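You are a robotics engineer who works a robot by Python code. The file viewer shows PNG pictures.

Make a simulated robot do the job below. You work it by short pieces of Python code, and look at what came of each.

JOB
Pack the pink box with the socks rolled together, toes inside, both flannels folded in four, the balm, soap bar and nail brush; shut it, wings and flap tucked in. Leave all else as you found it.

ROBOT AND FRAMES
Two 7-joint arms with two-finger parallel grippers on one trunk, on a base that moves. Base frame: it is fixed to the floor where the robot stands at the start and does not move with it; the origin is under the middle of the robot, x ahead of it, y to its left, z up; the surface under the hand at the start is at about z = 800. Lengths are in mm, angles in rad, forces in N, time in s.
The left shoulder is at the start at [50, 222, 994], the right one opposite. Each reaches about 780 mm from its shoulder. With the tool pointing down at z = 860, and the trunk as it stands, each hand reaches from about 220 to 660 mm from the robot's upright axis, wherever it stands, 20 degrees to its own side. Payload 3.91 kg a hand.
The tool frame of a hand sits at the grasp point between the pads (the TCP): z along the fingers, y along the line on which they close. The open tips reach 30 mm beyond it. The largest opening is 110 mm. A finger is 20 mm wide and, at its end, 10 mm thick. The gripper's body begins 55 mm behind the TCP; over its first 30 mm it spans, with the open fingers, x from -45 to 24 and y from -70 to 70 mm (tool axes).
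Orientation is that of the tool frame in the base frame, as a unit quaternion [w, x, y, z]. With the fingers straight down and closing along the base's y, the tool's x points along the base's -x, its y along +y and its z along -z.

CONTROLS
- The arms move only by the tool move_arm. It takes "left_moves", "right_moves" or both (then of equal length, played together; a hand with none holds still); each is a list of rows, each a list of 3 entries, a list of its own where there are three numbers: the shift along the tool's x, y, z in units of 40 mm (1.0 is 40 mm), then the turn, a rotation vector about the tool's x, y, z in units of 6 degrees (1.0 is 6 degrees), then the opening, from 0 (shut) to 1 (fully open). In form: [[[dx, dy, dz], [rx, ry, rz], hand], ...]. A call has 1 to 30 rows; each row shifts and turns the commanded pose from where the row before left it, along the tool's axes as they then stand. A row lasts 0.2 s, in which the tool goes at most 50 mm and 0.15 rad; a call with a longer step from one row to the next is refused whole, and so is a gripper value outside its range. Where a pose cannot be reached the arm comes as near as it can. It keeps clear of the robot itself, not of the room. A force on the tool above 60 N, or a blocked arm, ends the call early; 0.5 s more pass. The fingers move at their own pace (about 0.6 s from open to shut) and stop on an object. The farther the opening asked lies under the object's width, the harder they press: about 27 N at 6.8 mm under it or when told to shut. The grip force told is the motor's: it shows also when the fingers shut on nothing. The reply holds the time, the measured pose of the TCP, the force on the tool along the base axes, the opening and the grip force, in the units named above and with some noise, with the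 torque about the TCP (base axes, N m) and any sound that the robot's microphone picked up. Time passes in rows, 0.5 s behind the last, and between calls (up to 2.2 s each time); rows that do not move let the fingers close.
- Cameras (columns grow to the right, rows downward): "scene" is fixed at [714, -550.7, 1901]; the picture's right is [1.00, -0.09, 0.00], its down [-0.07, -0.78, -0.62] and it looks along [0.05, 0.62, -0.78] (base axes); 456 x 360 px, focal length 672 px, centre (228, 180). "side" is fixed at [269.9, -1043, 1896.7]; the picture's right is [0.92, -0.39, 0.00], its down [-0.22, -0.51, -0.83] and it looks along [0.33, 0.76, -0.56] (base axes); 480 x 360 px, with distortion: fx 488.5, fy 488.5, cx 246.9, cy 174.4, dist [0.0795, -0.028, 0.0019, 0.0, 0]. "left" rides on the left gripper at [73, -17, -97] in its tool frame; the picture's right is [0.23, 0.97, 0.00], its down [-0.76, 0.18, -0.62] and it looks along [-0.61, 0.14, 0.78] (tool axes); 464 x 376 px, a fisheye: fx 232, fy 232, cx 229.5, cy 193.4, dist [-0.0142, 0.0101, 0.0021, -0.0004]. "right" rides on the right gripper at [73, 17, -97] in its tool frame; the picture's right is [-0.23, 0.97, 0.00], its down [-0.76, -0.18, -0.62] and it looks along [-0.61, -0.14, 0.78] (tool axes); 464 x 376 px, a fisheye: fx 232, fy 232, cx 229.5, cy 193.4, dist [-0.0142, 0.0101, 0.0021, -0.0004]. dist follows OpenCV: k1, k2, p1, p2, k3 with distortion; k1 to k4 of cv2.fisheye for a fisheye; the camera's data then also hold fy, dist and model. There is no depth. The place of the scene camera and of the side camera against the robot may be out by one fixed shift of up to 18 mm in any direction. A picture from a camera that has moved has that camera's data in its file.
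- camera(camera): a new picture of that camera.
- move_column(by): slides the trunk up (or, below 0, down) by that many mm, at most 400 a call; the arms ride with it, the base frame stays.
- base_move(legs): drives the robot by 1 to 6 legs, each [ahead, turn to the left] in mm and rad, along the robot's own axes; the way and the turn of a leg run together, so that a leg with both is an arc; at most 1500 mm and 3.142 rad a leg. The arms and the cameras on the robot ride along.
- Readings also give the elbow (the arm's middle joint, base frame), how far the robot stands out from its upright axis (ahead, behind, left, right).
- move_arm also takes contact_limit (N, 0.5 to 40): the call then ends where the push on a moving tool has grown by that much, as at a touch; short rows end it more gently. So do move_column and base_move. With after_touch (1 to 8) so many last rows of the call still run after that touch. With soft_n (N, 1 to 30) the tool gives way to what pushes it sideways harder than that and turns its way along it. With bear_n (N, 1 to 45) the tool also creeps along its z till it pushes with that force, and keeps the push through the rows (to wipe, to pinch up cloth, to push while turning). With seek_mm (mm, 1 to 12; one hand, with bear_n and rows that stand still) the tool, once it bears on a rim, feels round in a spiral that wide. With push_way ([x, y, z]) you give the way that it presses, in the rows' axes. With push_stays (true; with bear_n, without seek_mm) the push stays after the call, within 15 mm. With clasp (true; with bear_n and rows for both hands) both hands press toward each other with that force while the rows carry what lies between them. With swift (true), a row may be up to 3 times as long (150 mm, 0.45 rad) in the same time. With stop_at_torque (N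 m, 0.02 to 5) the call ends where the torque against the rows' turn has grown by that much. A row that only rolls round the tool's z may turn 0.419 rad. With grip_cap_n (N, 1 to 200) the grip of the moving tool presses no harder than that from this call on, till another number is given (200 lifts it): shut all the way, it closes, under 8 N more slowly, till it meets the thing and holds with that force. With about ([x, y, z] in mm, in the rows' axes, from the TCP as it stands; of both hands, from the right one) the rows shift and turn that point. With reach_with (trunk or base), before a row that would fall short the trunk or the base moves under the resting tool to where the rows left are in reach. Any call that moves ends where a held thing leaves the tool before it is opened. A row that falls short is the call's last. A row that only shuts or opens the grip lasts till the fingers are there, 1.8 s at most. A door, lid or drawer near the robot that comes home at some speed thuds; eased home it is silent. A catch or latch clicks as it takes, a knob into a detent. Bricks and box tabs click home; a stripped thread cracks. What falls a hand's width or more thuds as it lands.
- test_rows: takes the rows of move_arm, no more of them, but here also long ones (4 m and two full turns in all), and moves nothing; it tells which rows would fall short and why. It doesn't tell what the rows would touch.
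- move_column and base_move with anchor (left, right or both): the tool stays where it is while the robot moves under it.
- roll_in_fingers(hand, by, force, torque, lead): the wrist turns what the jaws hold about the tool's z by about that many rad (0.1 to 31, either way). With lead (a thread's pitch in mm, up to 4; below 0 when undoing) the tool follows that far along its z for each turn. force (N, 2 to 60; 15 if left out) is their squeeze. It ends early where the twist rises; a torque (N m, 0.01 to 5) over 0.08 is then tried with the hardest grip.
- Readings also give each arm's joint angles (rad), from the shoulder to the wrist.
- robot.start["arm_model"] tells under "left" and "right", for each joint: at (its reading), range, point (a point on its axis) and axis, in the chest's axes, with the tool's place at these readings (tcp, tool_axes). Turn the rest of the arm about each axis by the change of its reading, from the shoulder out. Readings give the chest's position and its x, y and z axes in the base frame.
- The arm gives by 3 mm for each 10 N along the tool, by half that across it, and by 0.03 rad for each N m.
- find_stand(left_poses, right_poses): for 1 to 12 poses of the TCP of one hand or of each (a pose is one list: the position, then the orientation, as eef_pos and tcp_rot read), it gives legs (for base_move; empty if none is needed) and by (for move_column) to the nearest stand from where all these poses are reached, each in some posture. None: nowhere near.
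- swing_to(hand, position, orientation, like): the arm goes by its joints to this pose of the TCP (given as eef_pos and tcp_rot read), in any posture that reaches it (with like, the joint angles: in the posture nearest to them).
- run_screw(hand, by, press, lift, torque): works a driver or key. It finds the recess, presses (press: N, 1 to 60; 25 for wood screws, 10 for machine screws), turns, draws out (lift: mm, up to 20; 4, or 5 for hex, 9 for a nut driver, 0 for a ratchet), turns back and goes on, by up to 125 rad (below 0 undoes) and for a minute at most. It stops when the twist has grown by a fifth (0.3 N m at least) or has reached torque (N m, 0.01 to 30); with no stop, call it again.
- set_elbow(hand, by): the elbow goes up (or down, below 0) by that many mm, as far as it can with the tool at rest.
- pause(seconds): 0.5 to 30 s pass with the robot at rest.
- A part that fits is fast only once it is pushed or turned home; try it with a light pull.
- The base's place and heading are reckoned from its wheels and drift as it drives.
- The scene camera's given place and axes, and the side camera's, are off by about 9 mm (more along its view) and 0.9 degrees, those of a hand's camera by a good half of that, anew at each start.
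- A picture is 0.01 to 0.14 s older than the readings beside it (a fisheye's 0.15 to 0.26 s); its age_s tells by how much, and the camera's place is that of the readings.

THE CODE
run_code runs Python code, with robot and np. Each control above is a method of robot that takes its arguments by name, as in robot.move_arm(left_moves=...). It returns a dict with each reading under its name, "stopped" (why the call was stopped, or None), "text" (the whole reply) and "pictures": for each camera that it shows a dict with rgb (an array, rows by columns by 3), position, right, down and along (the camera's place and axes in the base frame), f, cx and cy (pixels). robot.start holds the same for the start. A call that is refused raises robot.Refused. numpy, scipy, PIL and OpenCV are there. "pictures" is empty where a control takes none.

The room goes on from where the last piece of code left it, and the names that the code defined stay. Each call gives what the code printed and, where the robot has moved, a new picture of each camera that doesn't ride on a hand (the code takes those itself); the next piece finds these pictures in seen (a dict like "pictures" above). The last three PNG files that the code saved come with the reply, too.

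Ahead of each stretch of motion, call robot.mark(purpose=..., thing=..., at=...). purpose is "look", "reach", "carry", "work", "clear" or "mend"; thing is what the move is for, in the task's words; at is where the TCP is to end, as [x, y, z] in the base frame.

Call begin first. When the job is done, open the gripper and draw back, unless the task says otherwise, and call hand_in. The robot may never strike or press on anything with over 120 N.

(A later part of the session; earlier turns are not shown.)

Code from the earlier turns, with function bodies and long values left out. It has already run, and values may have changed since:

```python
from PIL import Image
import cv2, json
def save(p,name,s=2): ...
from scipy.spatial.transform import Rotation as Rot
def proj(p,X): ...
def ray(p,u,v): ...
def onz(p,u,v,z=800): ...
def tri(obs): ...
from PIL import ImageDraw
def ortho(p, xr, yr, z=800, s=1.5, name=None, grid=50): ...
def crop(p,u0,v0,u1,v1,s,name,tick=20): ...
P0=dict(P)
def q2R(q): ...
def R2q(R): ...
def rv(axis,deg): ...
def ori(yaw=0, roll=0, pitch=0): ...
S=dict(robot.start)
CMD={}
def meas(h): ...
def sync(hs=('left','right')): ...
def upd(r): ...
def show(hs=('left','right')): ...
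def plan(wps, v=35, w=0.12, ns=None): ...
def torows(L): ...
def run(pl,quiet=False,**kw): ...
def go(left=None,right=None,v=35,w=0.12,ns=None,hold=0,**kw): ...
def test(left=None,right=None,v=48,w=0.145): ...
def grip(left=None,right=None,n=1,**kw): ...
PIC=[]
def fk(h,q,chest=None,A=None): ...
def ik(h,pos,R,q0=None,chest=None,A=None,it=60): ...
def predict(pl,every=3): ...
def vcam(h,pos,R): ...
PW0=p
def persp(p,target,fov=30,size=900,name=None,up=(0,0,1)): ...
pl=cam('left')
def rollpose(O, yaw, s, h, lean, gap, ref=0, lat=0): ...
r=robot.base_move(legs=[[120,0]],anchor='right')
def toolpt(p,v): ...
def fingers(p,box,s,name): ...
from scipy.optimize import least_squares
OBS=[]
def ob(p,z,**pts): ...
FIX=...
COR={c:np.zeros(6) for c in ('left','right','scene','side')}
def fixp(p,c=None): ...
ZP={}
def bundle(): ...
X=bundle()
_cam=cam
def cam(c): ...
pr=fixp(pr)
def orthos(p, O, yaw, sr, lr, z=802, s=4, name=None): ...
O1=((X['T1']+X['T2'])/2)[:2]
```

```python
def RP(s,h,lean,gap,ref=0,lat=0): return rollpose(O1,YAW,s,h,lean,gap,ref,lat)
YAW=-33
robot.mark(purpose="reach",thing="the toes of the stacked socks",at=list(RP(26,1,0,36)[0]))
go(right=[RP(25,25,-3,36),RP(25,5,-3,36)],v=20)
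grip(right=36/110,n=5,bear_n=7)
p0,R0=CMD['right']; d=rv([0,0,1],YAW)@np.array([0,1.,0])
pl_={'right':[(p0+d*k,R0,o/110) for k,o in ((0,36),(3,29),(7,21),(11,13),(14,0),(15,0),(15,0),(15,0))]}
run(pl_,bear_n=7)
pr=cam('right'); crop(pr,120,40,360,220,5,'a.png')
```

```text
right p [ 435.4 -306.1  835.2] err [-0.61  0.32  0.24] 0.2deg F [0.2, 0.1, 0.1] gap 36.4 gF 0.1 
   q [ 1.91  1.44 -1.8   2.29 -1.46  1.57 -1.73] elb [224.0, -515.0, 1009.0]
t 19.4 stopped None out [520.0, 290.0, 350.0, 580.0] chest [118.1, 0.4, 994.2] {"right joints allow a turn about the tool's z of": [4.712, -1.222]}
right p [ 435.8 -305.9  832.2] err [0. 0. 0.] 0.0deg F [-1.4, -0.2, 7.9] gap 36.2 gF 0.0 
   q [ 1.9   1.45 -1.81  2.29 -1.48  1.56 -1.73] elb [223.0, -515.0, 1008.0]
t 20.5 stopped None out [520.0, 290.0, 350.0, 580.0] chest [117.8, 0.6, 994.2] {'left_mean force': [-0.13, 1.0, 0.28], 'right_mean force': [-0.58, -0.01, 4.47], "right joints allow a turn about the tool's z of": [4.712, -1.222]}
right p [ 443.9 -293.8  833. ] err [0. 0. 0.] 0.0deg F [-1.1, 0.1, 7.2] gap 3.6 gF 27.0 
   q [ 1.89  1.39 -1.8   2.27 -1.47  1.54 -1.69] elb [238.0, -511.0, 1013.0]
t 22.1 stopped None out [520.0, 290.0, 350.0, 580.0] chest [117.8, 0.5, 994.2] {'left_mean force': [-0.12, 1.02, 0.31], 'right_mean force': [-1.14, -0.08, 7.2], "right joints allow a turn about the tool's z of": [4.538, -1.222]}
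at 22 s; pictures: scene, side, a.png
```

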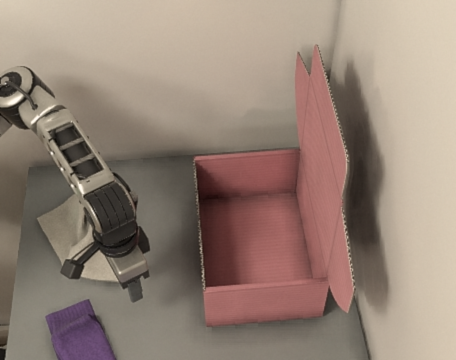

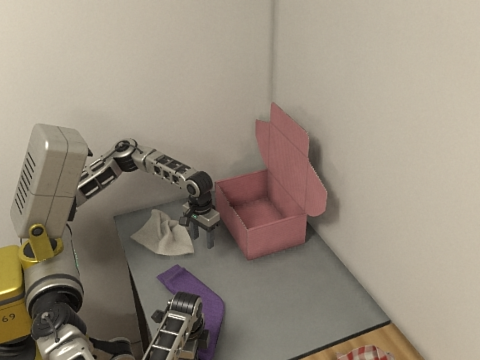

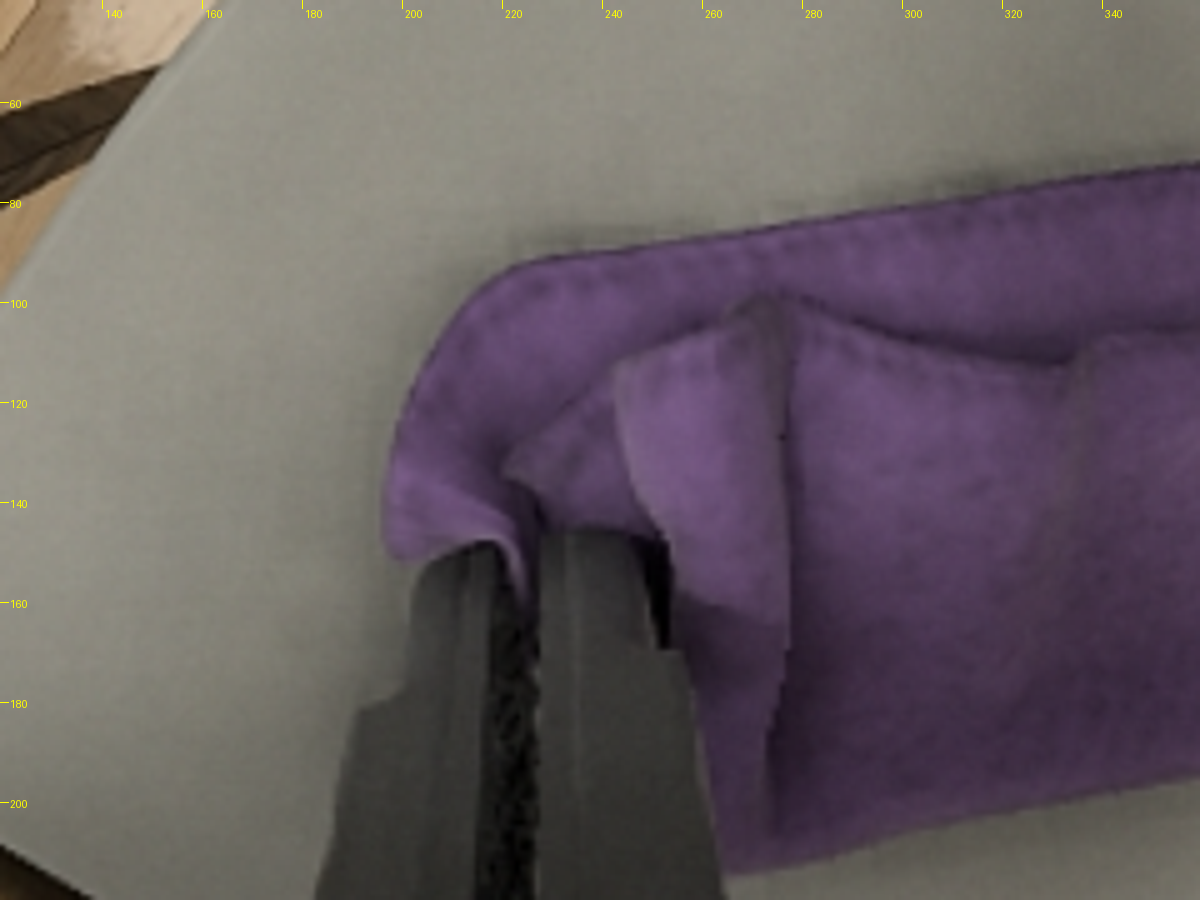

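```python
def unbear(*hs):
    for h in hs:
        p,R=meas(h); F=np.array(S[h+'_force']); CMD[h]=(p+R[:,2]*0.47*max(0,-F@R[:,2]),R)
unbear('right')
robot.mark(purpose="work",thing="roll the socks from the toes",at=list(RP(102,15,45,0)[0]))
go(right=[RP(47,19,6,0),RP(68,33,20,0),RP(92,28,36,0),RP(102,16,44,0)],v=14,w=0.11)
pr=cam('right'); crop(pr,110,40,350,220,5,'a.png'); crop(cam('side'),150,270,270,360,8,'b.png')
```

```text
right p [ 490.1 -222.9  838.2] err [-0.06  0.15  0.62] 0.3deg F [1.7, -0.1, 1.8] gap 3.6 gF 27.2 
   q [ 1.99  0.45 -2.18  1.73 -1.16  1.89 -1.48] elb [425.0, -336.0, 1095.0]
t 24.2 stopped None out [520.0, 290.0, 350.0, 410.0] chest [118.0, 0.2, 993.7] {"right joints allow a turn about the tool's z of": [4.538, -1.571]}
at 24 s; pictures: scene, side, a.png, b.png
```

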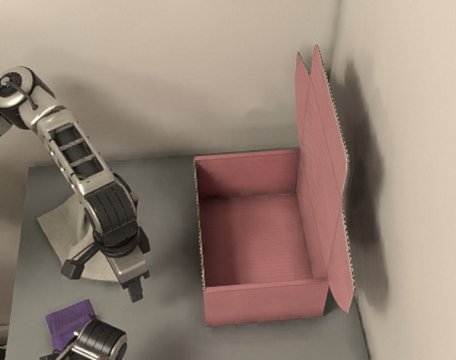

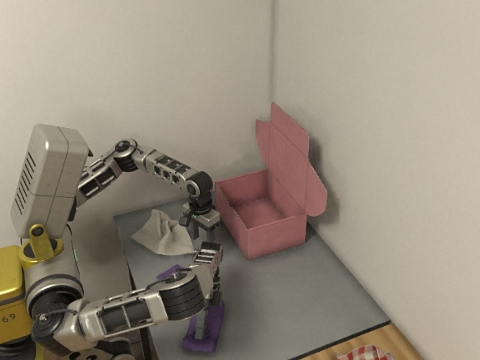

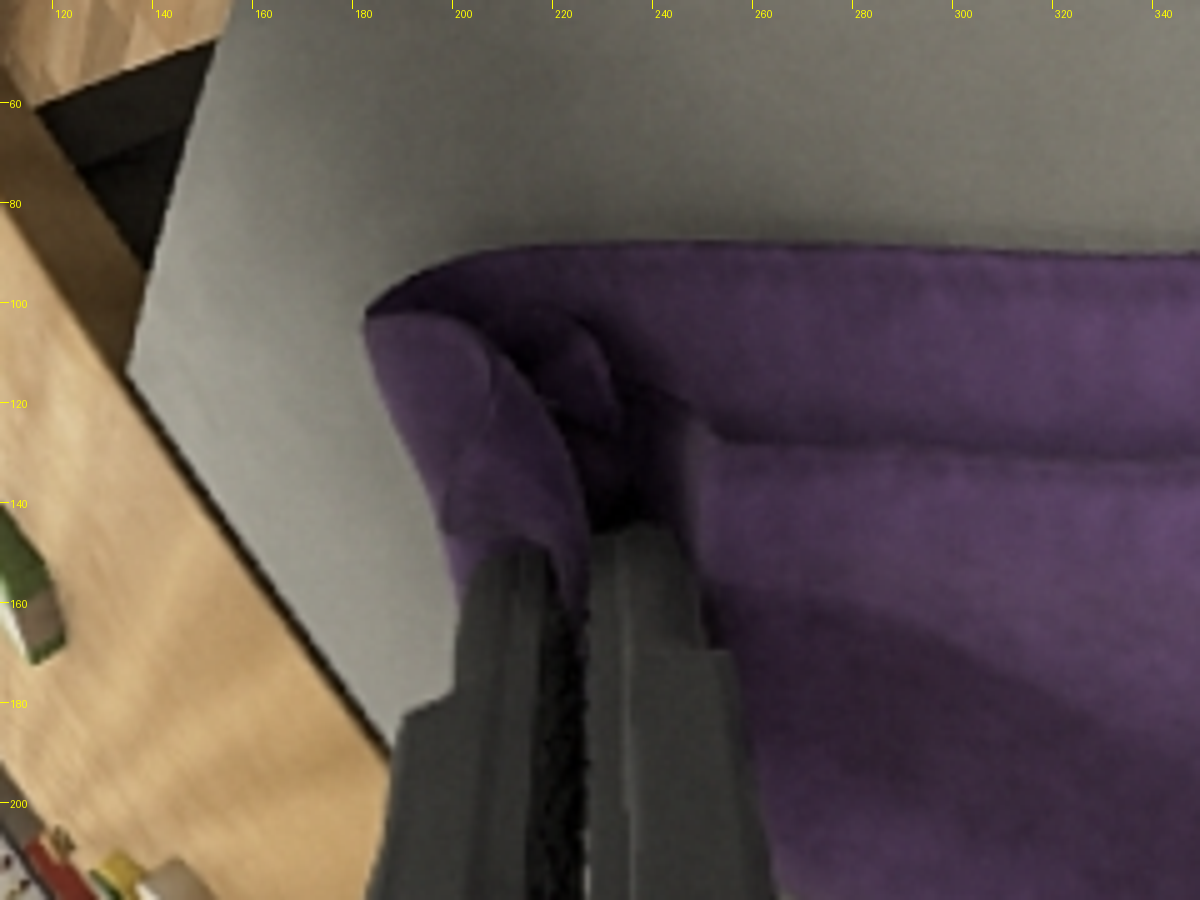

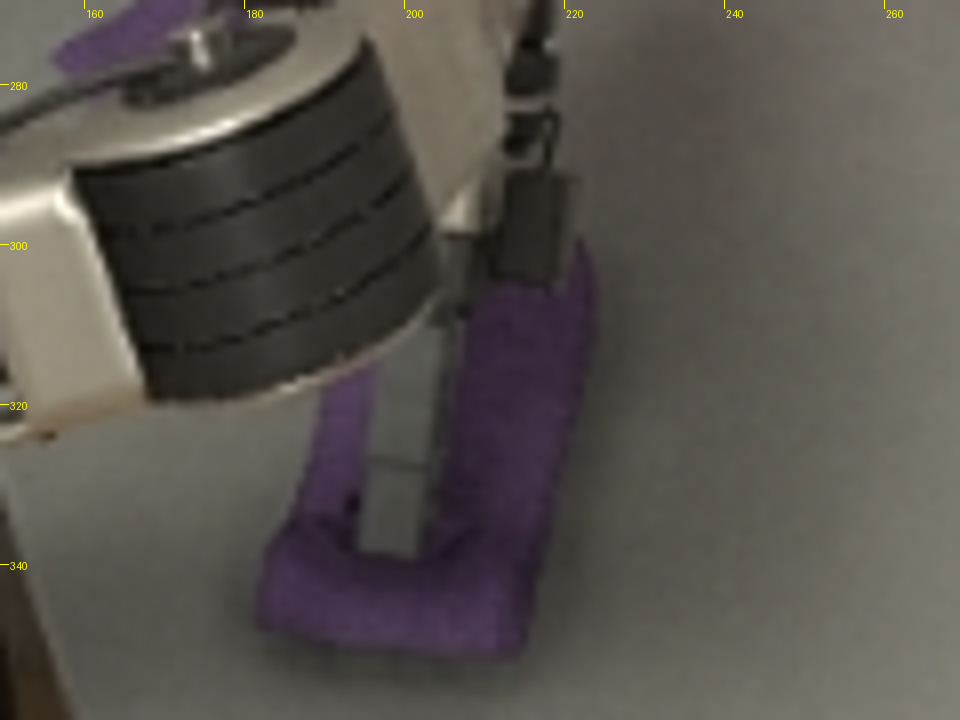

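```python
robot.mark(purpose="clear",thing="the sock roll's first turn",at=list(RP(100,55,5,60)[0]))
go(right=[RP(99,20,44,15),RP(99,20,44,16),RP(135,36,42,18),RP(105,58,8,60)],ns=[1,1,3,5])
pr=cam('right'); crop(pr,110,20,350,200,5,'a.png'); crop(cam('side'),150,270,270,360,8,'b.png')
orthos(pr,O1,YAW,(20,290),(-90,90),808,4,'c.png')
```

```text
right p [ 483.2 -234.1  887.7] err [ 0.49  0.41 -0.01] 0.2deg F [0.2, 1.1, 0.8] gap 59.6 gF 0.0 
   q [ 2.17  0.92 -2.    2.04 -1.22  1.61 -1.54] elb [333.0, -448.0, 1097.0]
t 26.7 stopped None out [520.0, 290.0, 350.0, 520.0] chest [118.3, 0.5, 993.9] {"right joints allow a turn about the tool's z of": [4.712, -1.396]}
at 27 s; pictures: scene, side, a.png, b.png, c.png
```

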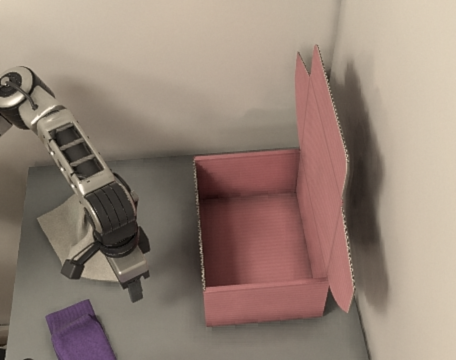

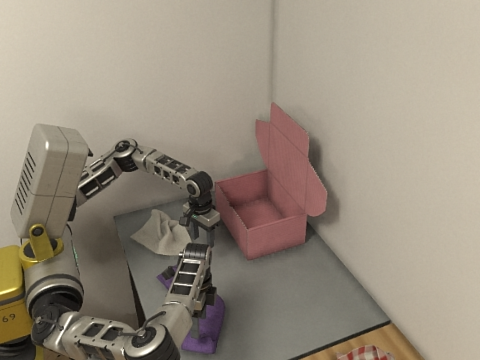

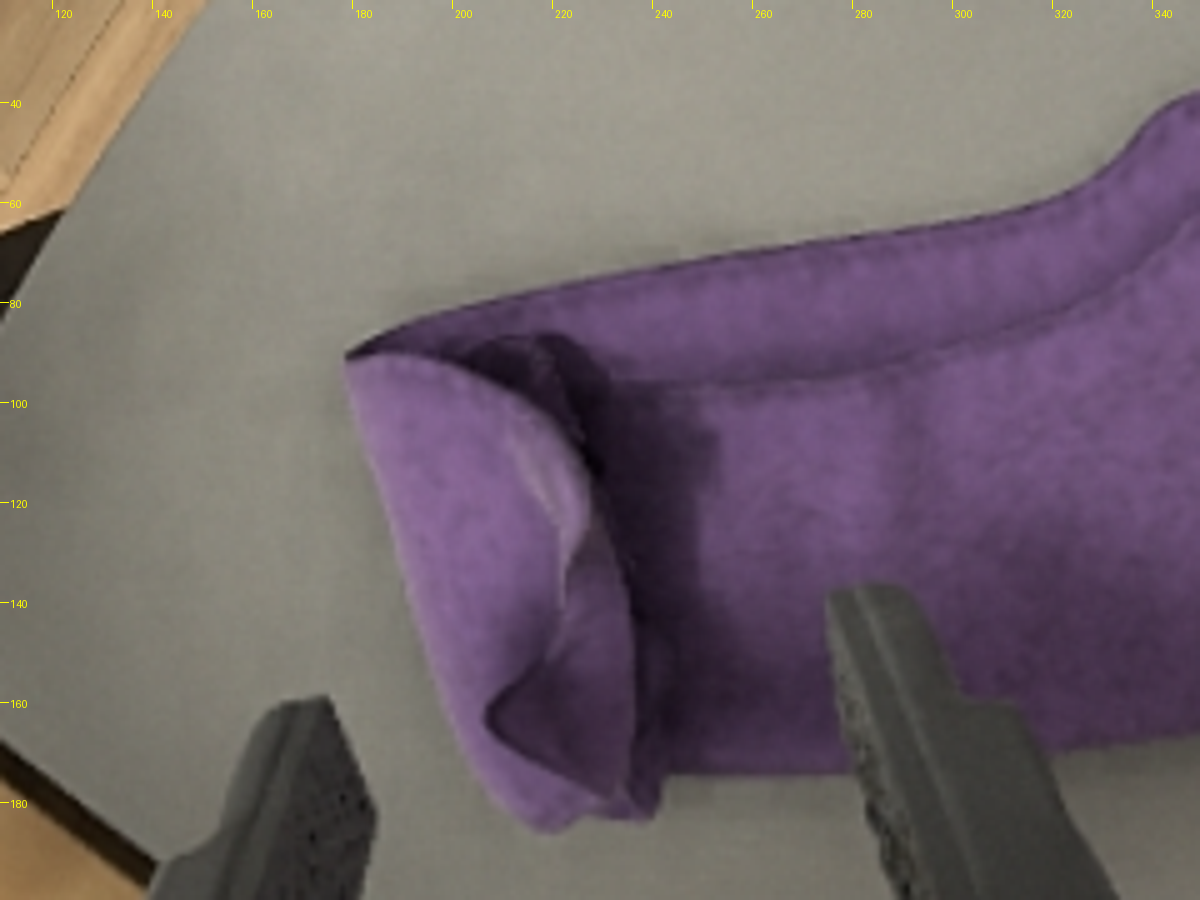

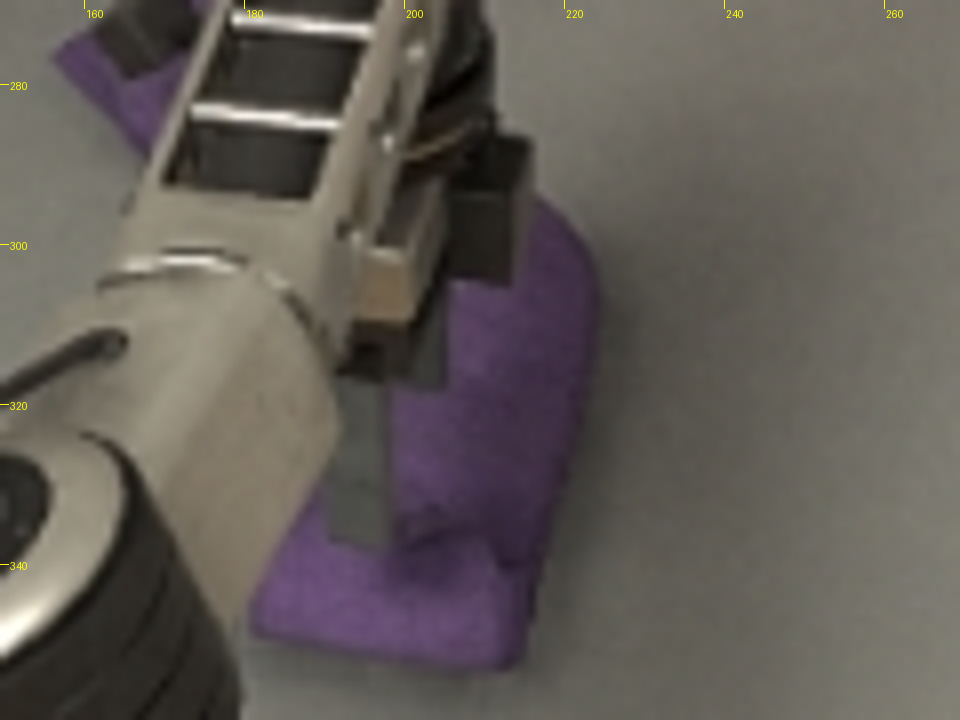

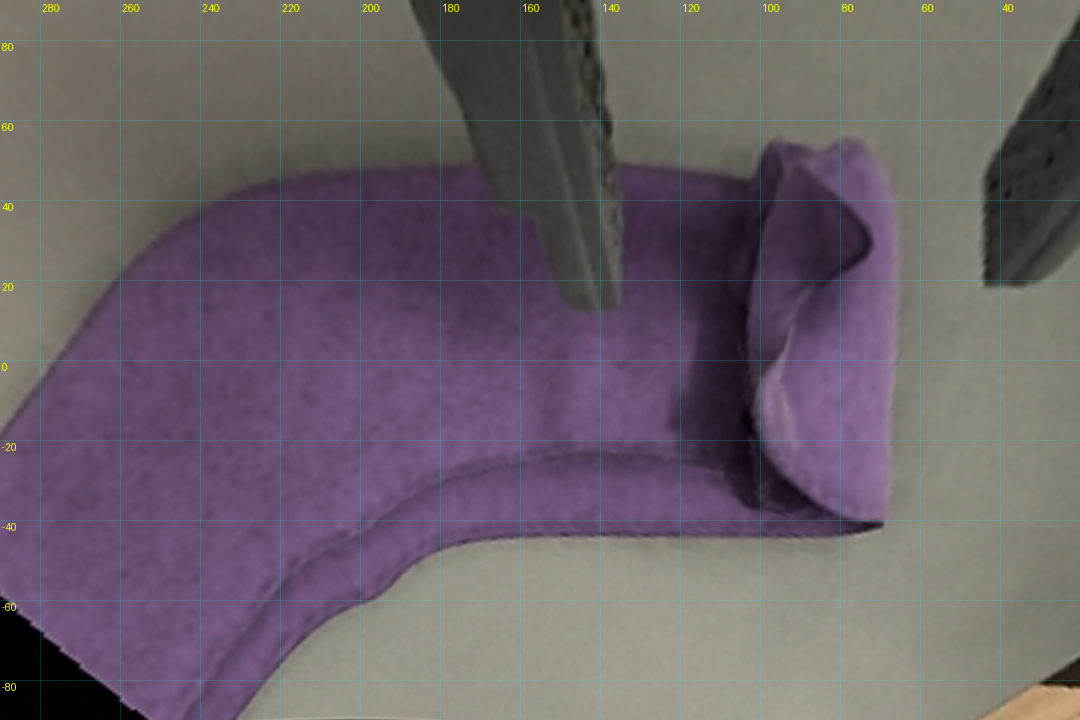

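```python
sync(['right'])
robot.mark(purpose="work",thing="roll the socks from the toes",at=list(RP(117,14,48,12,1)[0]))
go(right=[RP(112,13.5,-12,50,1),RP(109,7.5,-5,40,1),RP(108,8,12,29,1),RP(109,11,32,17,1),RP(117,14,48,12,1)],ns=[4,2,3,3,3])
pr=cam('right'); crop(pr,110,40,350,220,5,'a.png'); crop(cam('side'),150,270,270,360,8,'b.png')
```

```text
right p [ 496.1 -212.6  838.2] err [-0.83  0.02 -0.33] 0.3deg F [2.9, -0.2, -0.3] gap 9.6 gF 3.4 
   q [ 1.94  0.38 -2.17  1.66 -1.15  1.95 -1.48] elb [435.1, -316.0, 1086.0]
t 30.1 stopped None out [520.0, 290.0, 350.0, 390.0] chest [118.1, 0.2, 993.5] {"right joints allow a turn about the tool's z of": [4.538, -1.396]}
at 30 s; pictures: scene, side, a.png, b.png
```

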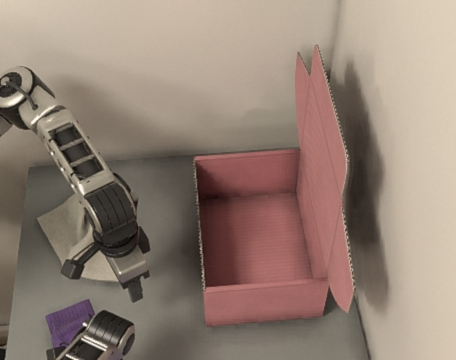

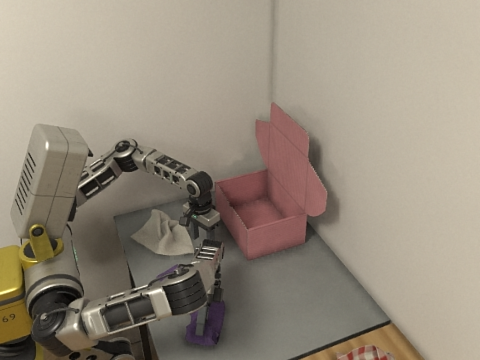

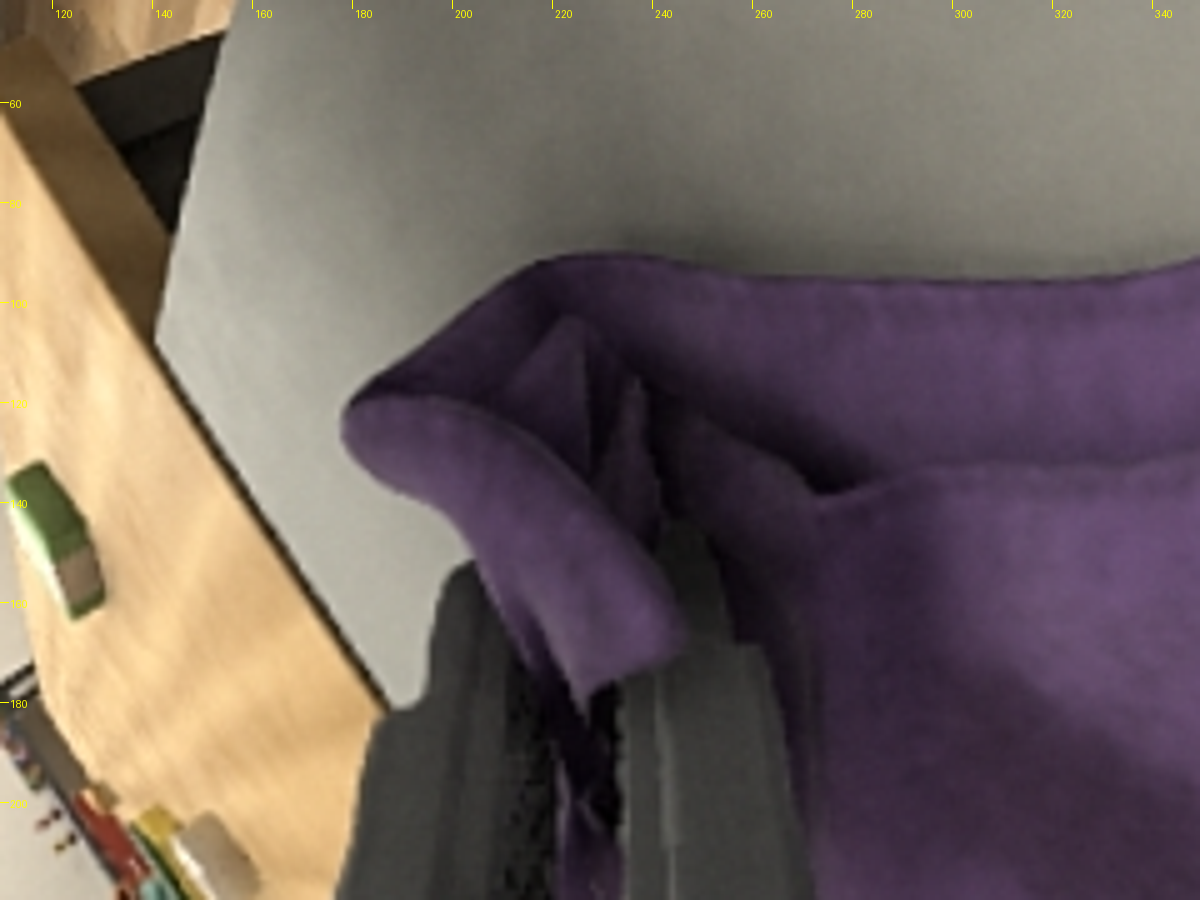

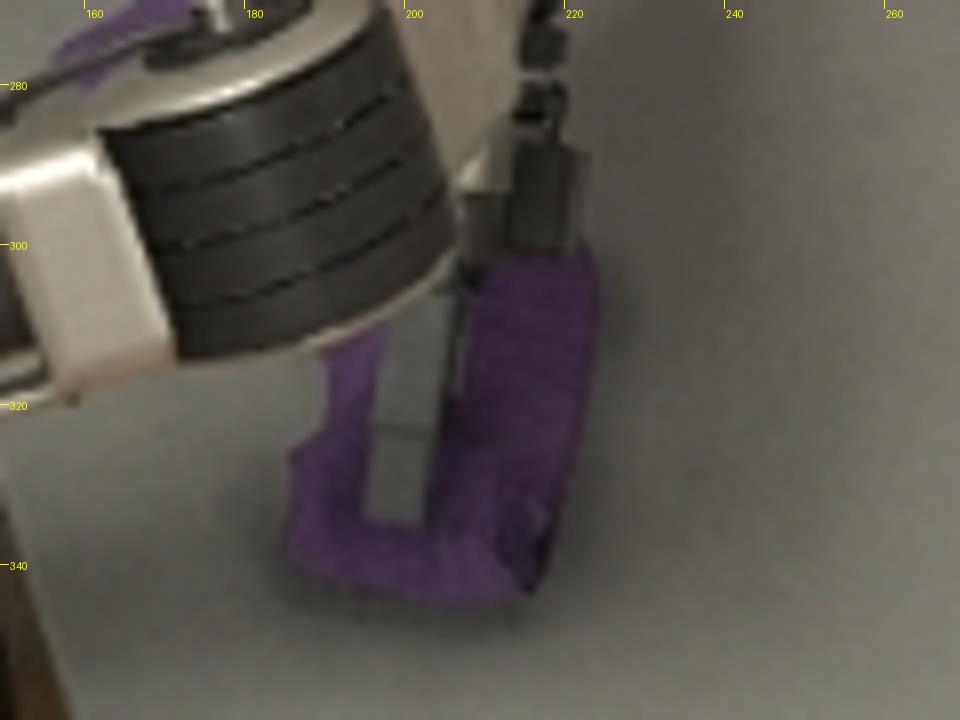

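```python
def bright(im,g=0.6):
    a=np.asarray(im).astype(float)/255; return Image.fromarray((255*a**g).astype(np.uint8))
bright(crop(pr,140,70,320,270,6,None)).save('a.png')
pl=cam('left'); save(pl,'b.png',2)
bright(orthos(pr,O1,YAW,(20,290),(-90,90),803,4)).save('c.png')
```

```text
at 30 s; pictures: a.png, b.png, c.png
```

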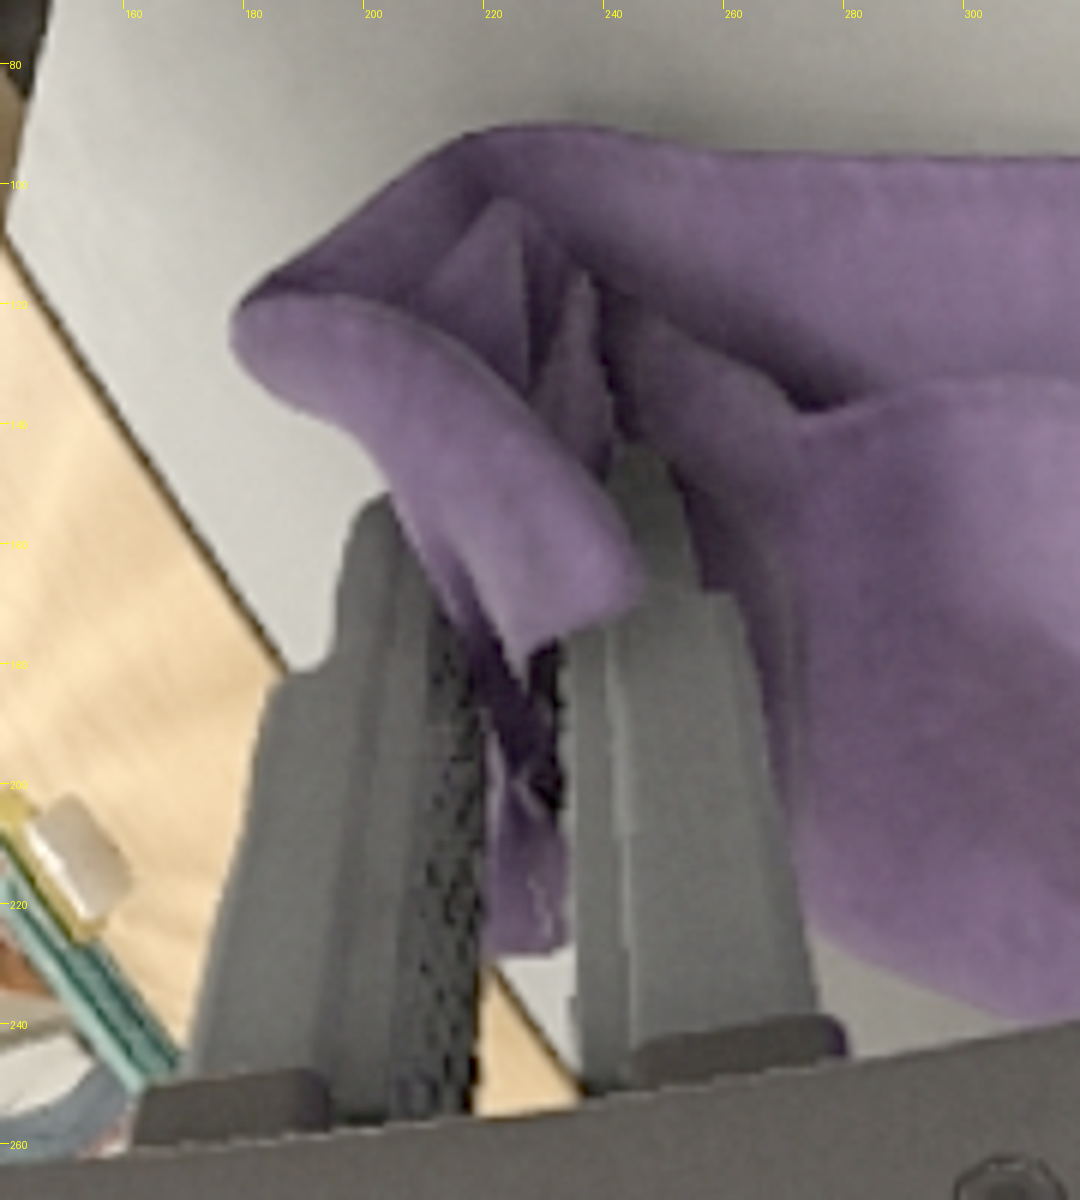

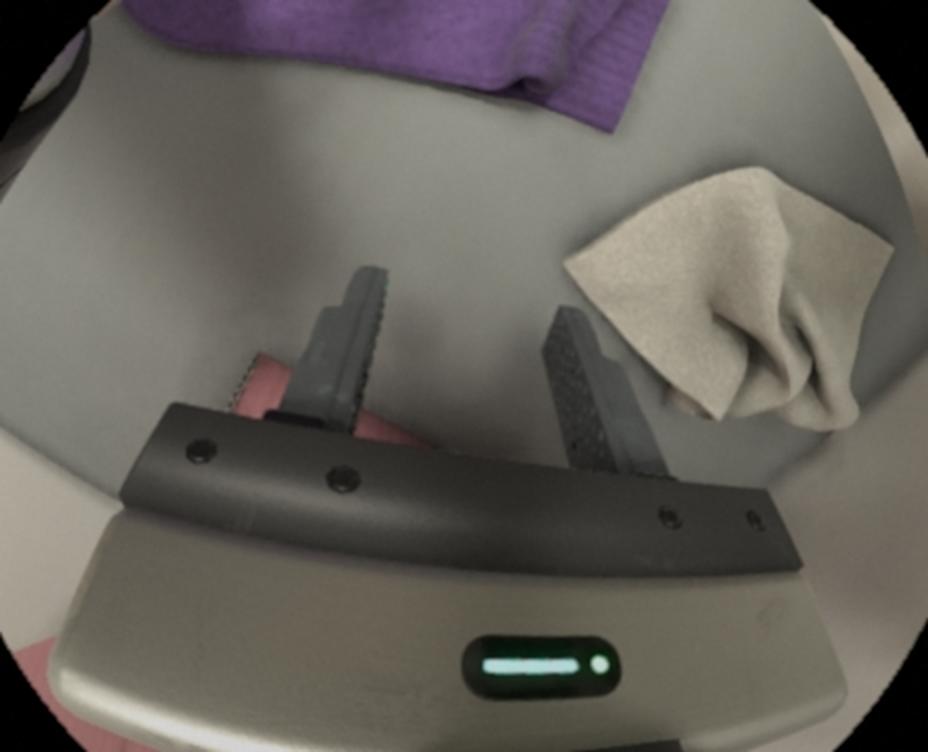

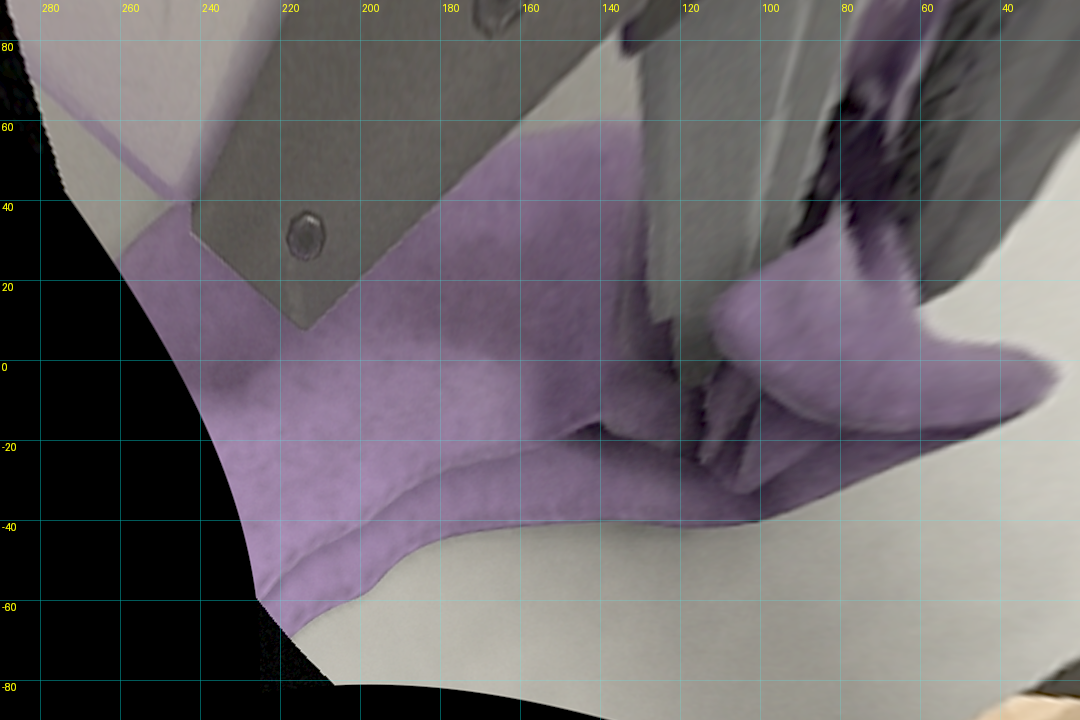

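```python
robot.mark(purpose="work",thing="roll the socks from the toes",at=list(RP(132,15,50,12,1)[0]))
go(right=[RP(131,14,50,12,1),RP(134,14,50,19,1),RP(166,20,42,22,1),RP(170,48,25,40,1),RP(130,60,0,62)],ns=[2,2,3,2,4])
pr=cam('right'); bright(crop(pr,110,20,350,200,5,None)).save('a.png'); bright(crop(cam('side'),150,270,270,360,8,None)).save('b.png')
bright(orthos(pr,O1,YAW,(40,310),(-90,90),812,4)).save('c.png')
```

```text
right p [ 493.8 -216.5  890.3] err [-0.26  0.55  0.3 ] 0.4deg F [1.0, 0.7, -1.1] gap 62.4 gF 0.0 
   q [ 2.17  0.95 -1.97  2.05 -1.23  1.5  -1.54] elb [329.0, -452.0, 1094.0]
t 33.4 stopped None out [520.0, 290.0, 350.0, 520.0] chest [118.2, 0.5, 994.4] {"right joints allow a turn about the tool's z of": [4.712, -1.396]}
at 33 s; pictures: scene, side, a.png, b.png, c.png
```

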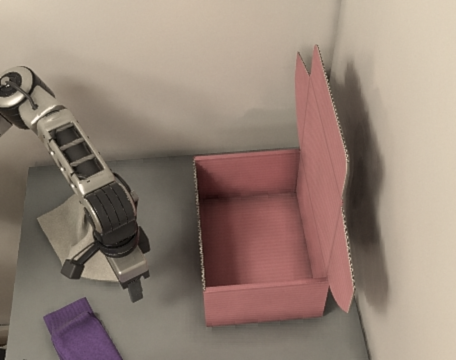

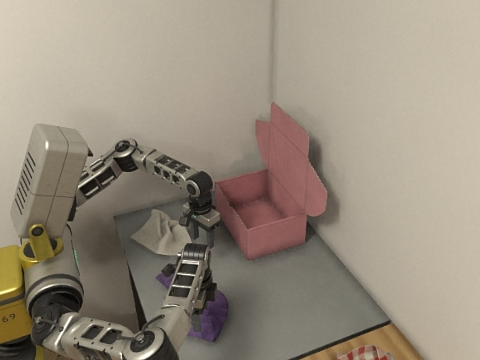

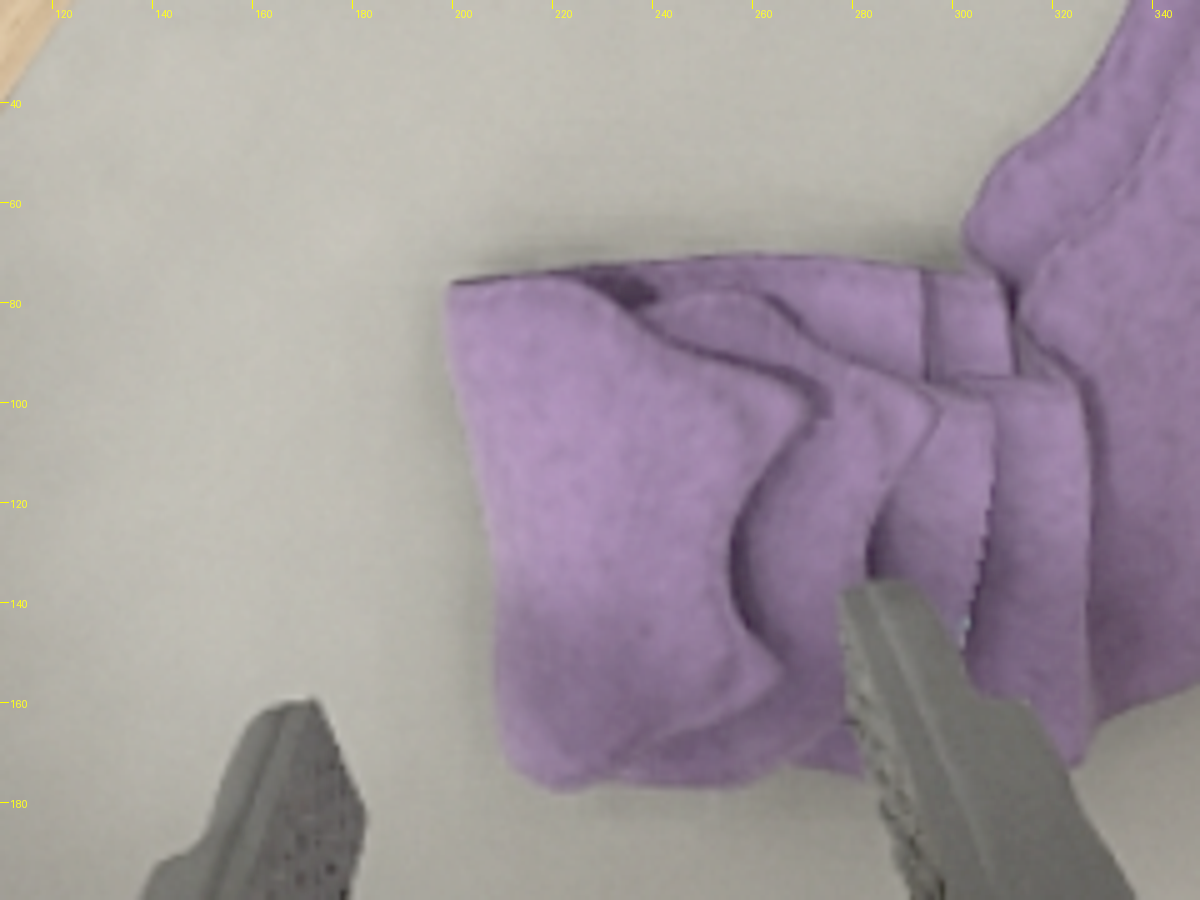

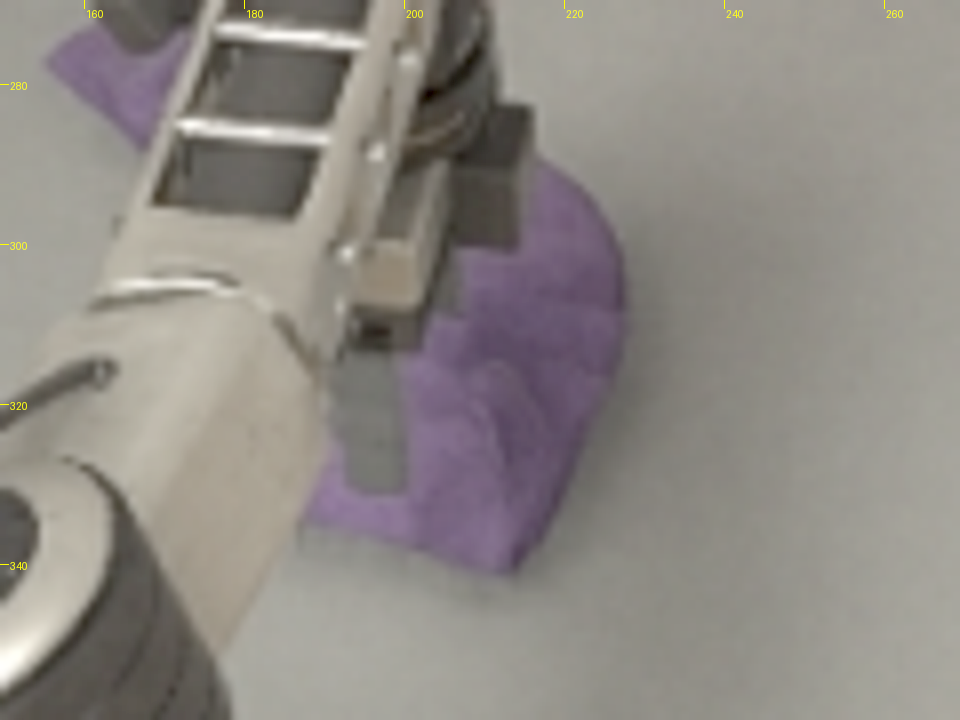

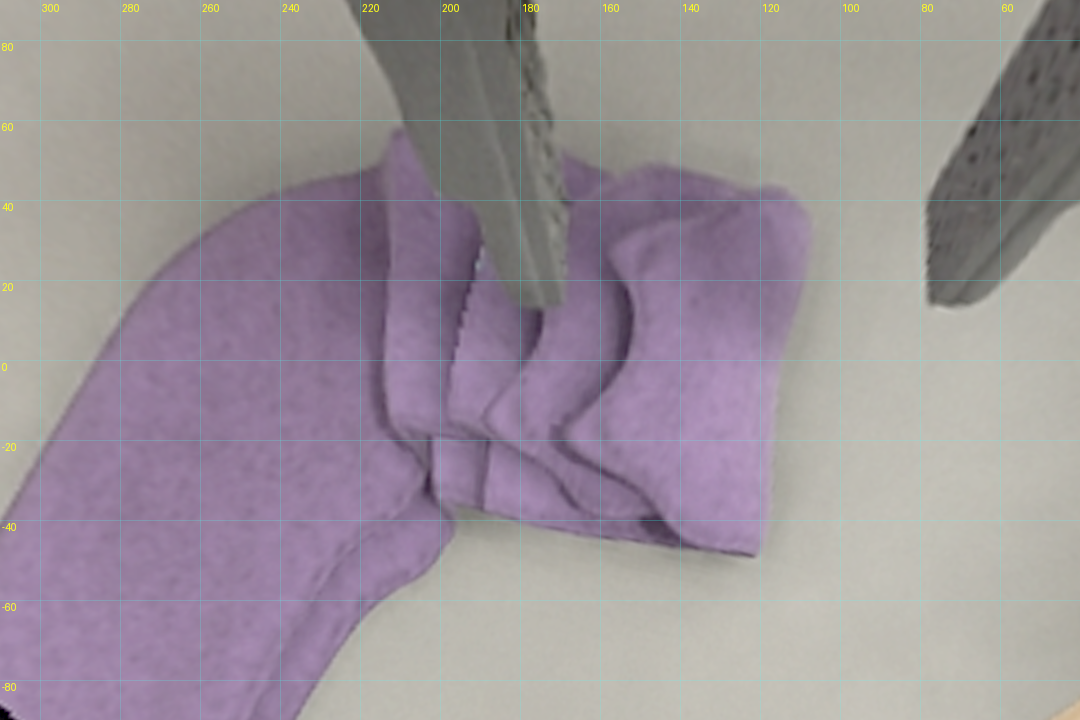

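```python
sync(['right'])
def sl(p,O=None,yaw=None):
    O=O1 if O is None else O; yaw=YAW if yaw is None else yaw
    v=rv([0,0,1],-yaw)@(np.r_[p[:2]-np.array(O[:2]),0]); return v[1],v[0]
def XY(s,lat): return (np.r_[O1,0]+rv([0,0,1],YAW)@np.array([lat,s,0.]))[:2]
def pinch(h,gap,shift,n0=4,f=7,steps=4):
    # bear, then shut while the tool shifts level along its y, so that one finger stays put
    p0,R0=CMD[h]; d=R0[:,1].copy(); d[2]=0; d/=np.linalg.norm(d)
    L=[(p0,R0,gap/110)]*(n0+1)
    for k in range(1,steps+1): L.append((p0+d*shift*k/steps,R0,max(0,gap*(1-k/steps))/110))
    L+=[L[-1]]*3
    run({h:L},bear_n=f); unbear(h)
c=XY(111,-2)
robot.mark(purpose="mend",thing="the socks' fold, to draw out the pleats",at=list(rollpose(c,-41,16,3,-9,32)[0]))
go(right=[rollpose(c,-41,0,25,-9,33,-1),rollpose(c,-41,0,6,-9,33,-1)],v=18)
pinch('right',33,12)
pr=cam('right'); bright(crop(pr,110,40,350,220,5,None)).save('a.png')
```

```text
right p [ 489.2 -223.9  837.5] err [-0.44 -0.76 -0.71] 0.1deg F [0.2, 1.1, 0.6] gap 33.6 gF 0.0 
   q [ 2.09  1.1  -2.05  2.19 -1.42  1.28 -1.4 ] elb [304.0, -479.0, 1062.0]
t 34.3 stopped None out [520.0, 290.0, 350.0, 550.0] chest [118.1, 0.4, 995.2] {"right joints allow a turn about the tool's z of": [4.363, -1.571]}
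right p [ 497.8 -213.5  836.2] err [0. 0. 0.] 0.0deg F [-1.2, -1.3, 7.3] gap 3.8 gF 27.2 
   q [ 2.07  1.05 -2.04  2.16 -1.42  1.26 -1.38] elb [316.0, -471.0, 1065.0]
t 36.9 stopped None out [520.0, 290.0, 350.0, 540.0] chest [117.7, 0.5, 995.2] {'left_mean force': [-1.37, 1.46, -0.76], 'right_mean force': [-0.66, -1.42, 6.51], "right joints allow a turn about the tool's z of": [4.363, -1.571]}
at 37 s; pictures: scene, side, a.png
```

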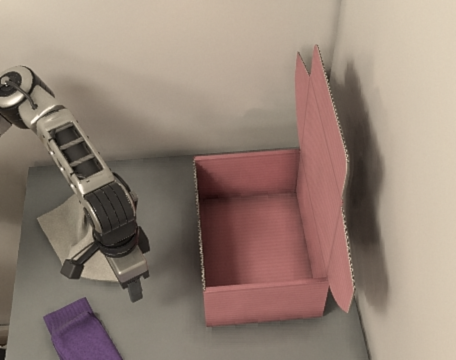

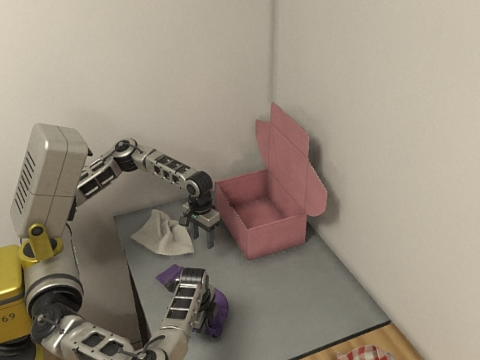

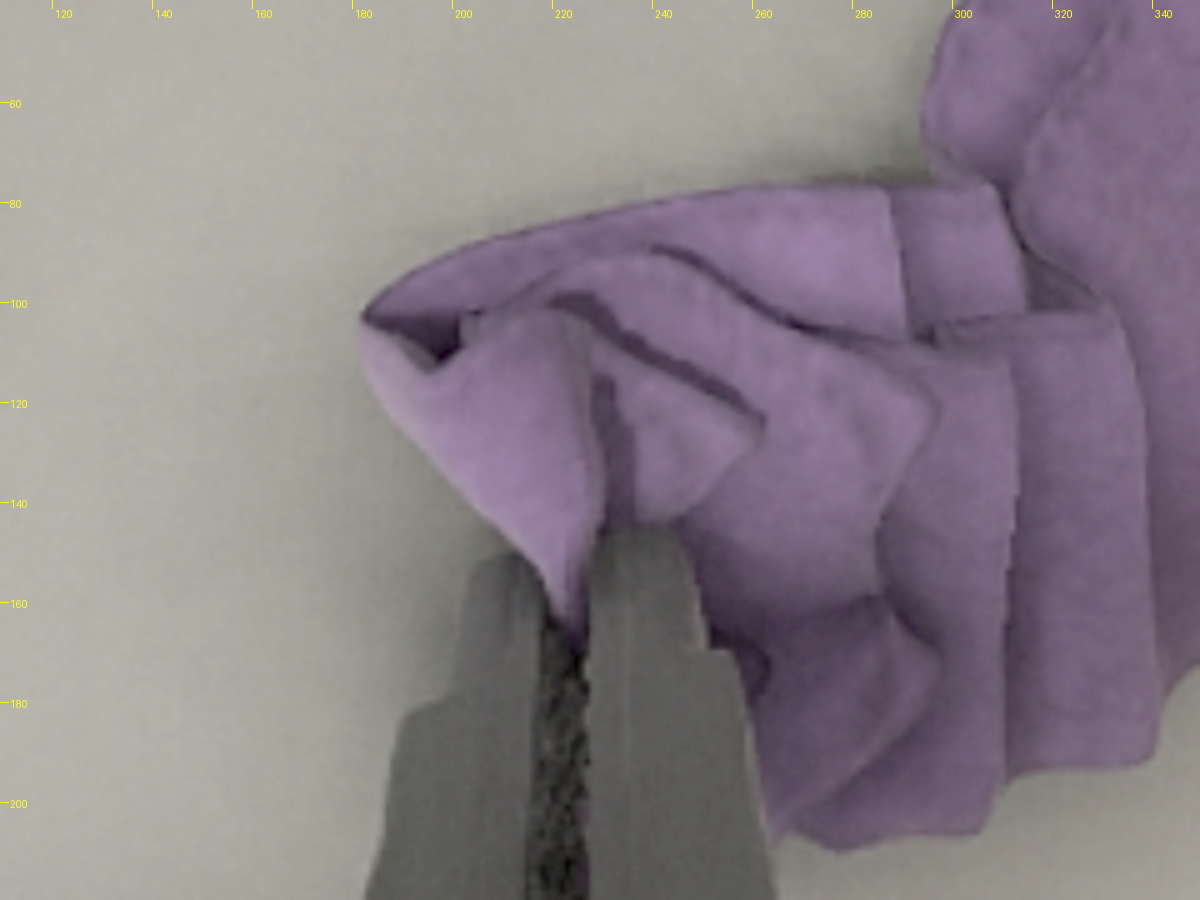

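```python
robot.mark(purpose="mend",thing="the socks, pleats drawn out",at=list(RP(85,28,-5,0)[0]))
go(right=[RP(120,18,-9,0,0,-1),RP(84,28,-5,0)],v=14)
pr=cam('right'); bright(crop(pr,130,20,430,220,4,None)).save('a.png'); bright(crop(cam('side'),150,250,270,360,8,None)).save('b.png')
bright(orthos(pr,O1,YAW,(20,290),(-90,90),804,4)).save('c.png')
```

```text
right p [ 467.4 -258.6  858.3] err [-0.18 -0.78  0.41] 0.2deg F [1.1, 1.1, -0.4] gap 3.6 gF 27.1 
   q [ 2.14  1.22 -2.01  2.21 -1.35  1.45 -1.62] elb [274.0, -495.0, 1053.0]
t 39.1 stopped None out [520.0, 290.0, 350.0, 560.0] chest [118.2, 0.4, 995.1] {"right joints allow a turn about the tool's z of": [4.712, -1.396]}
at 39 s; pictures: scene, side, a.png, b.png, c.png
```

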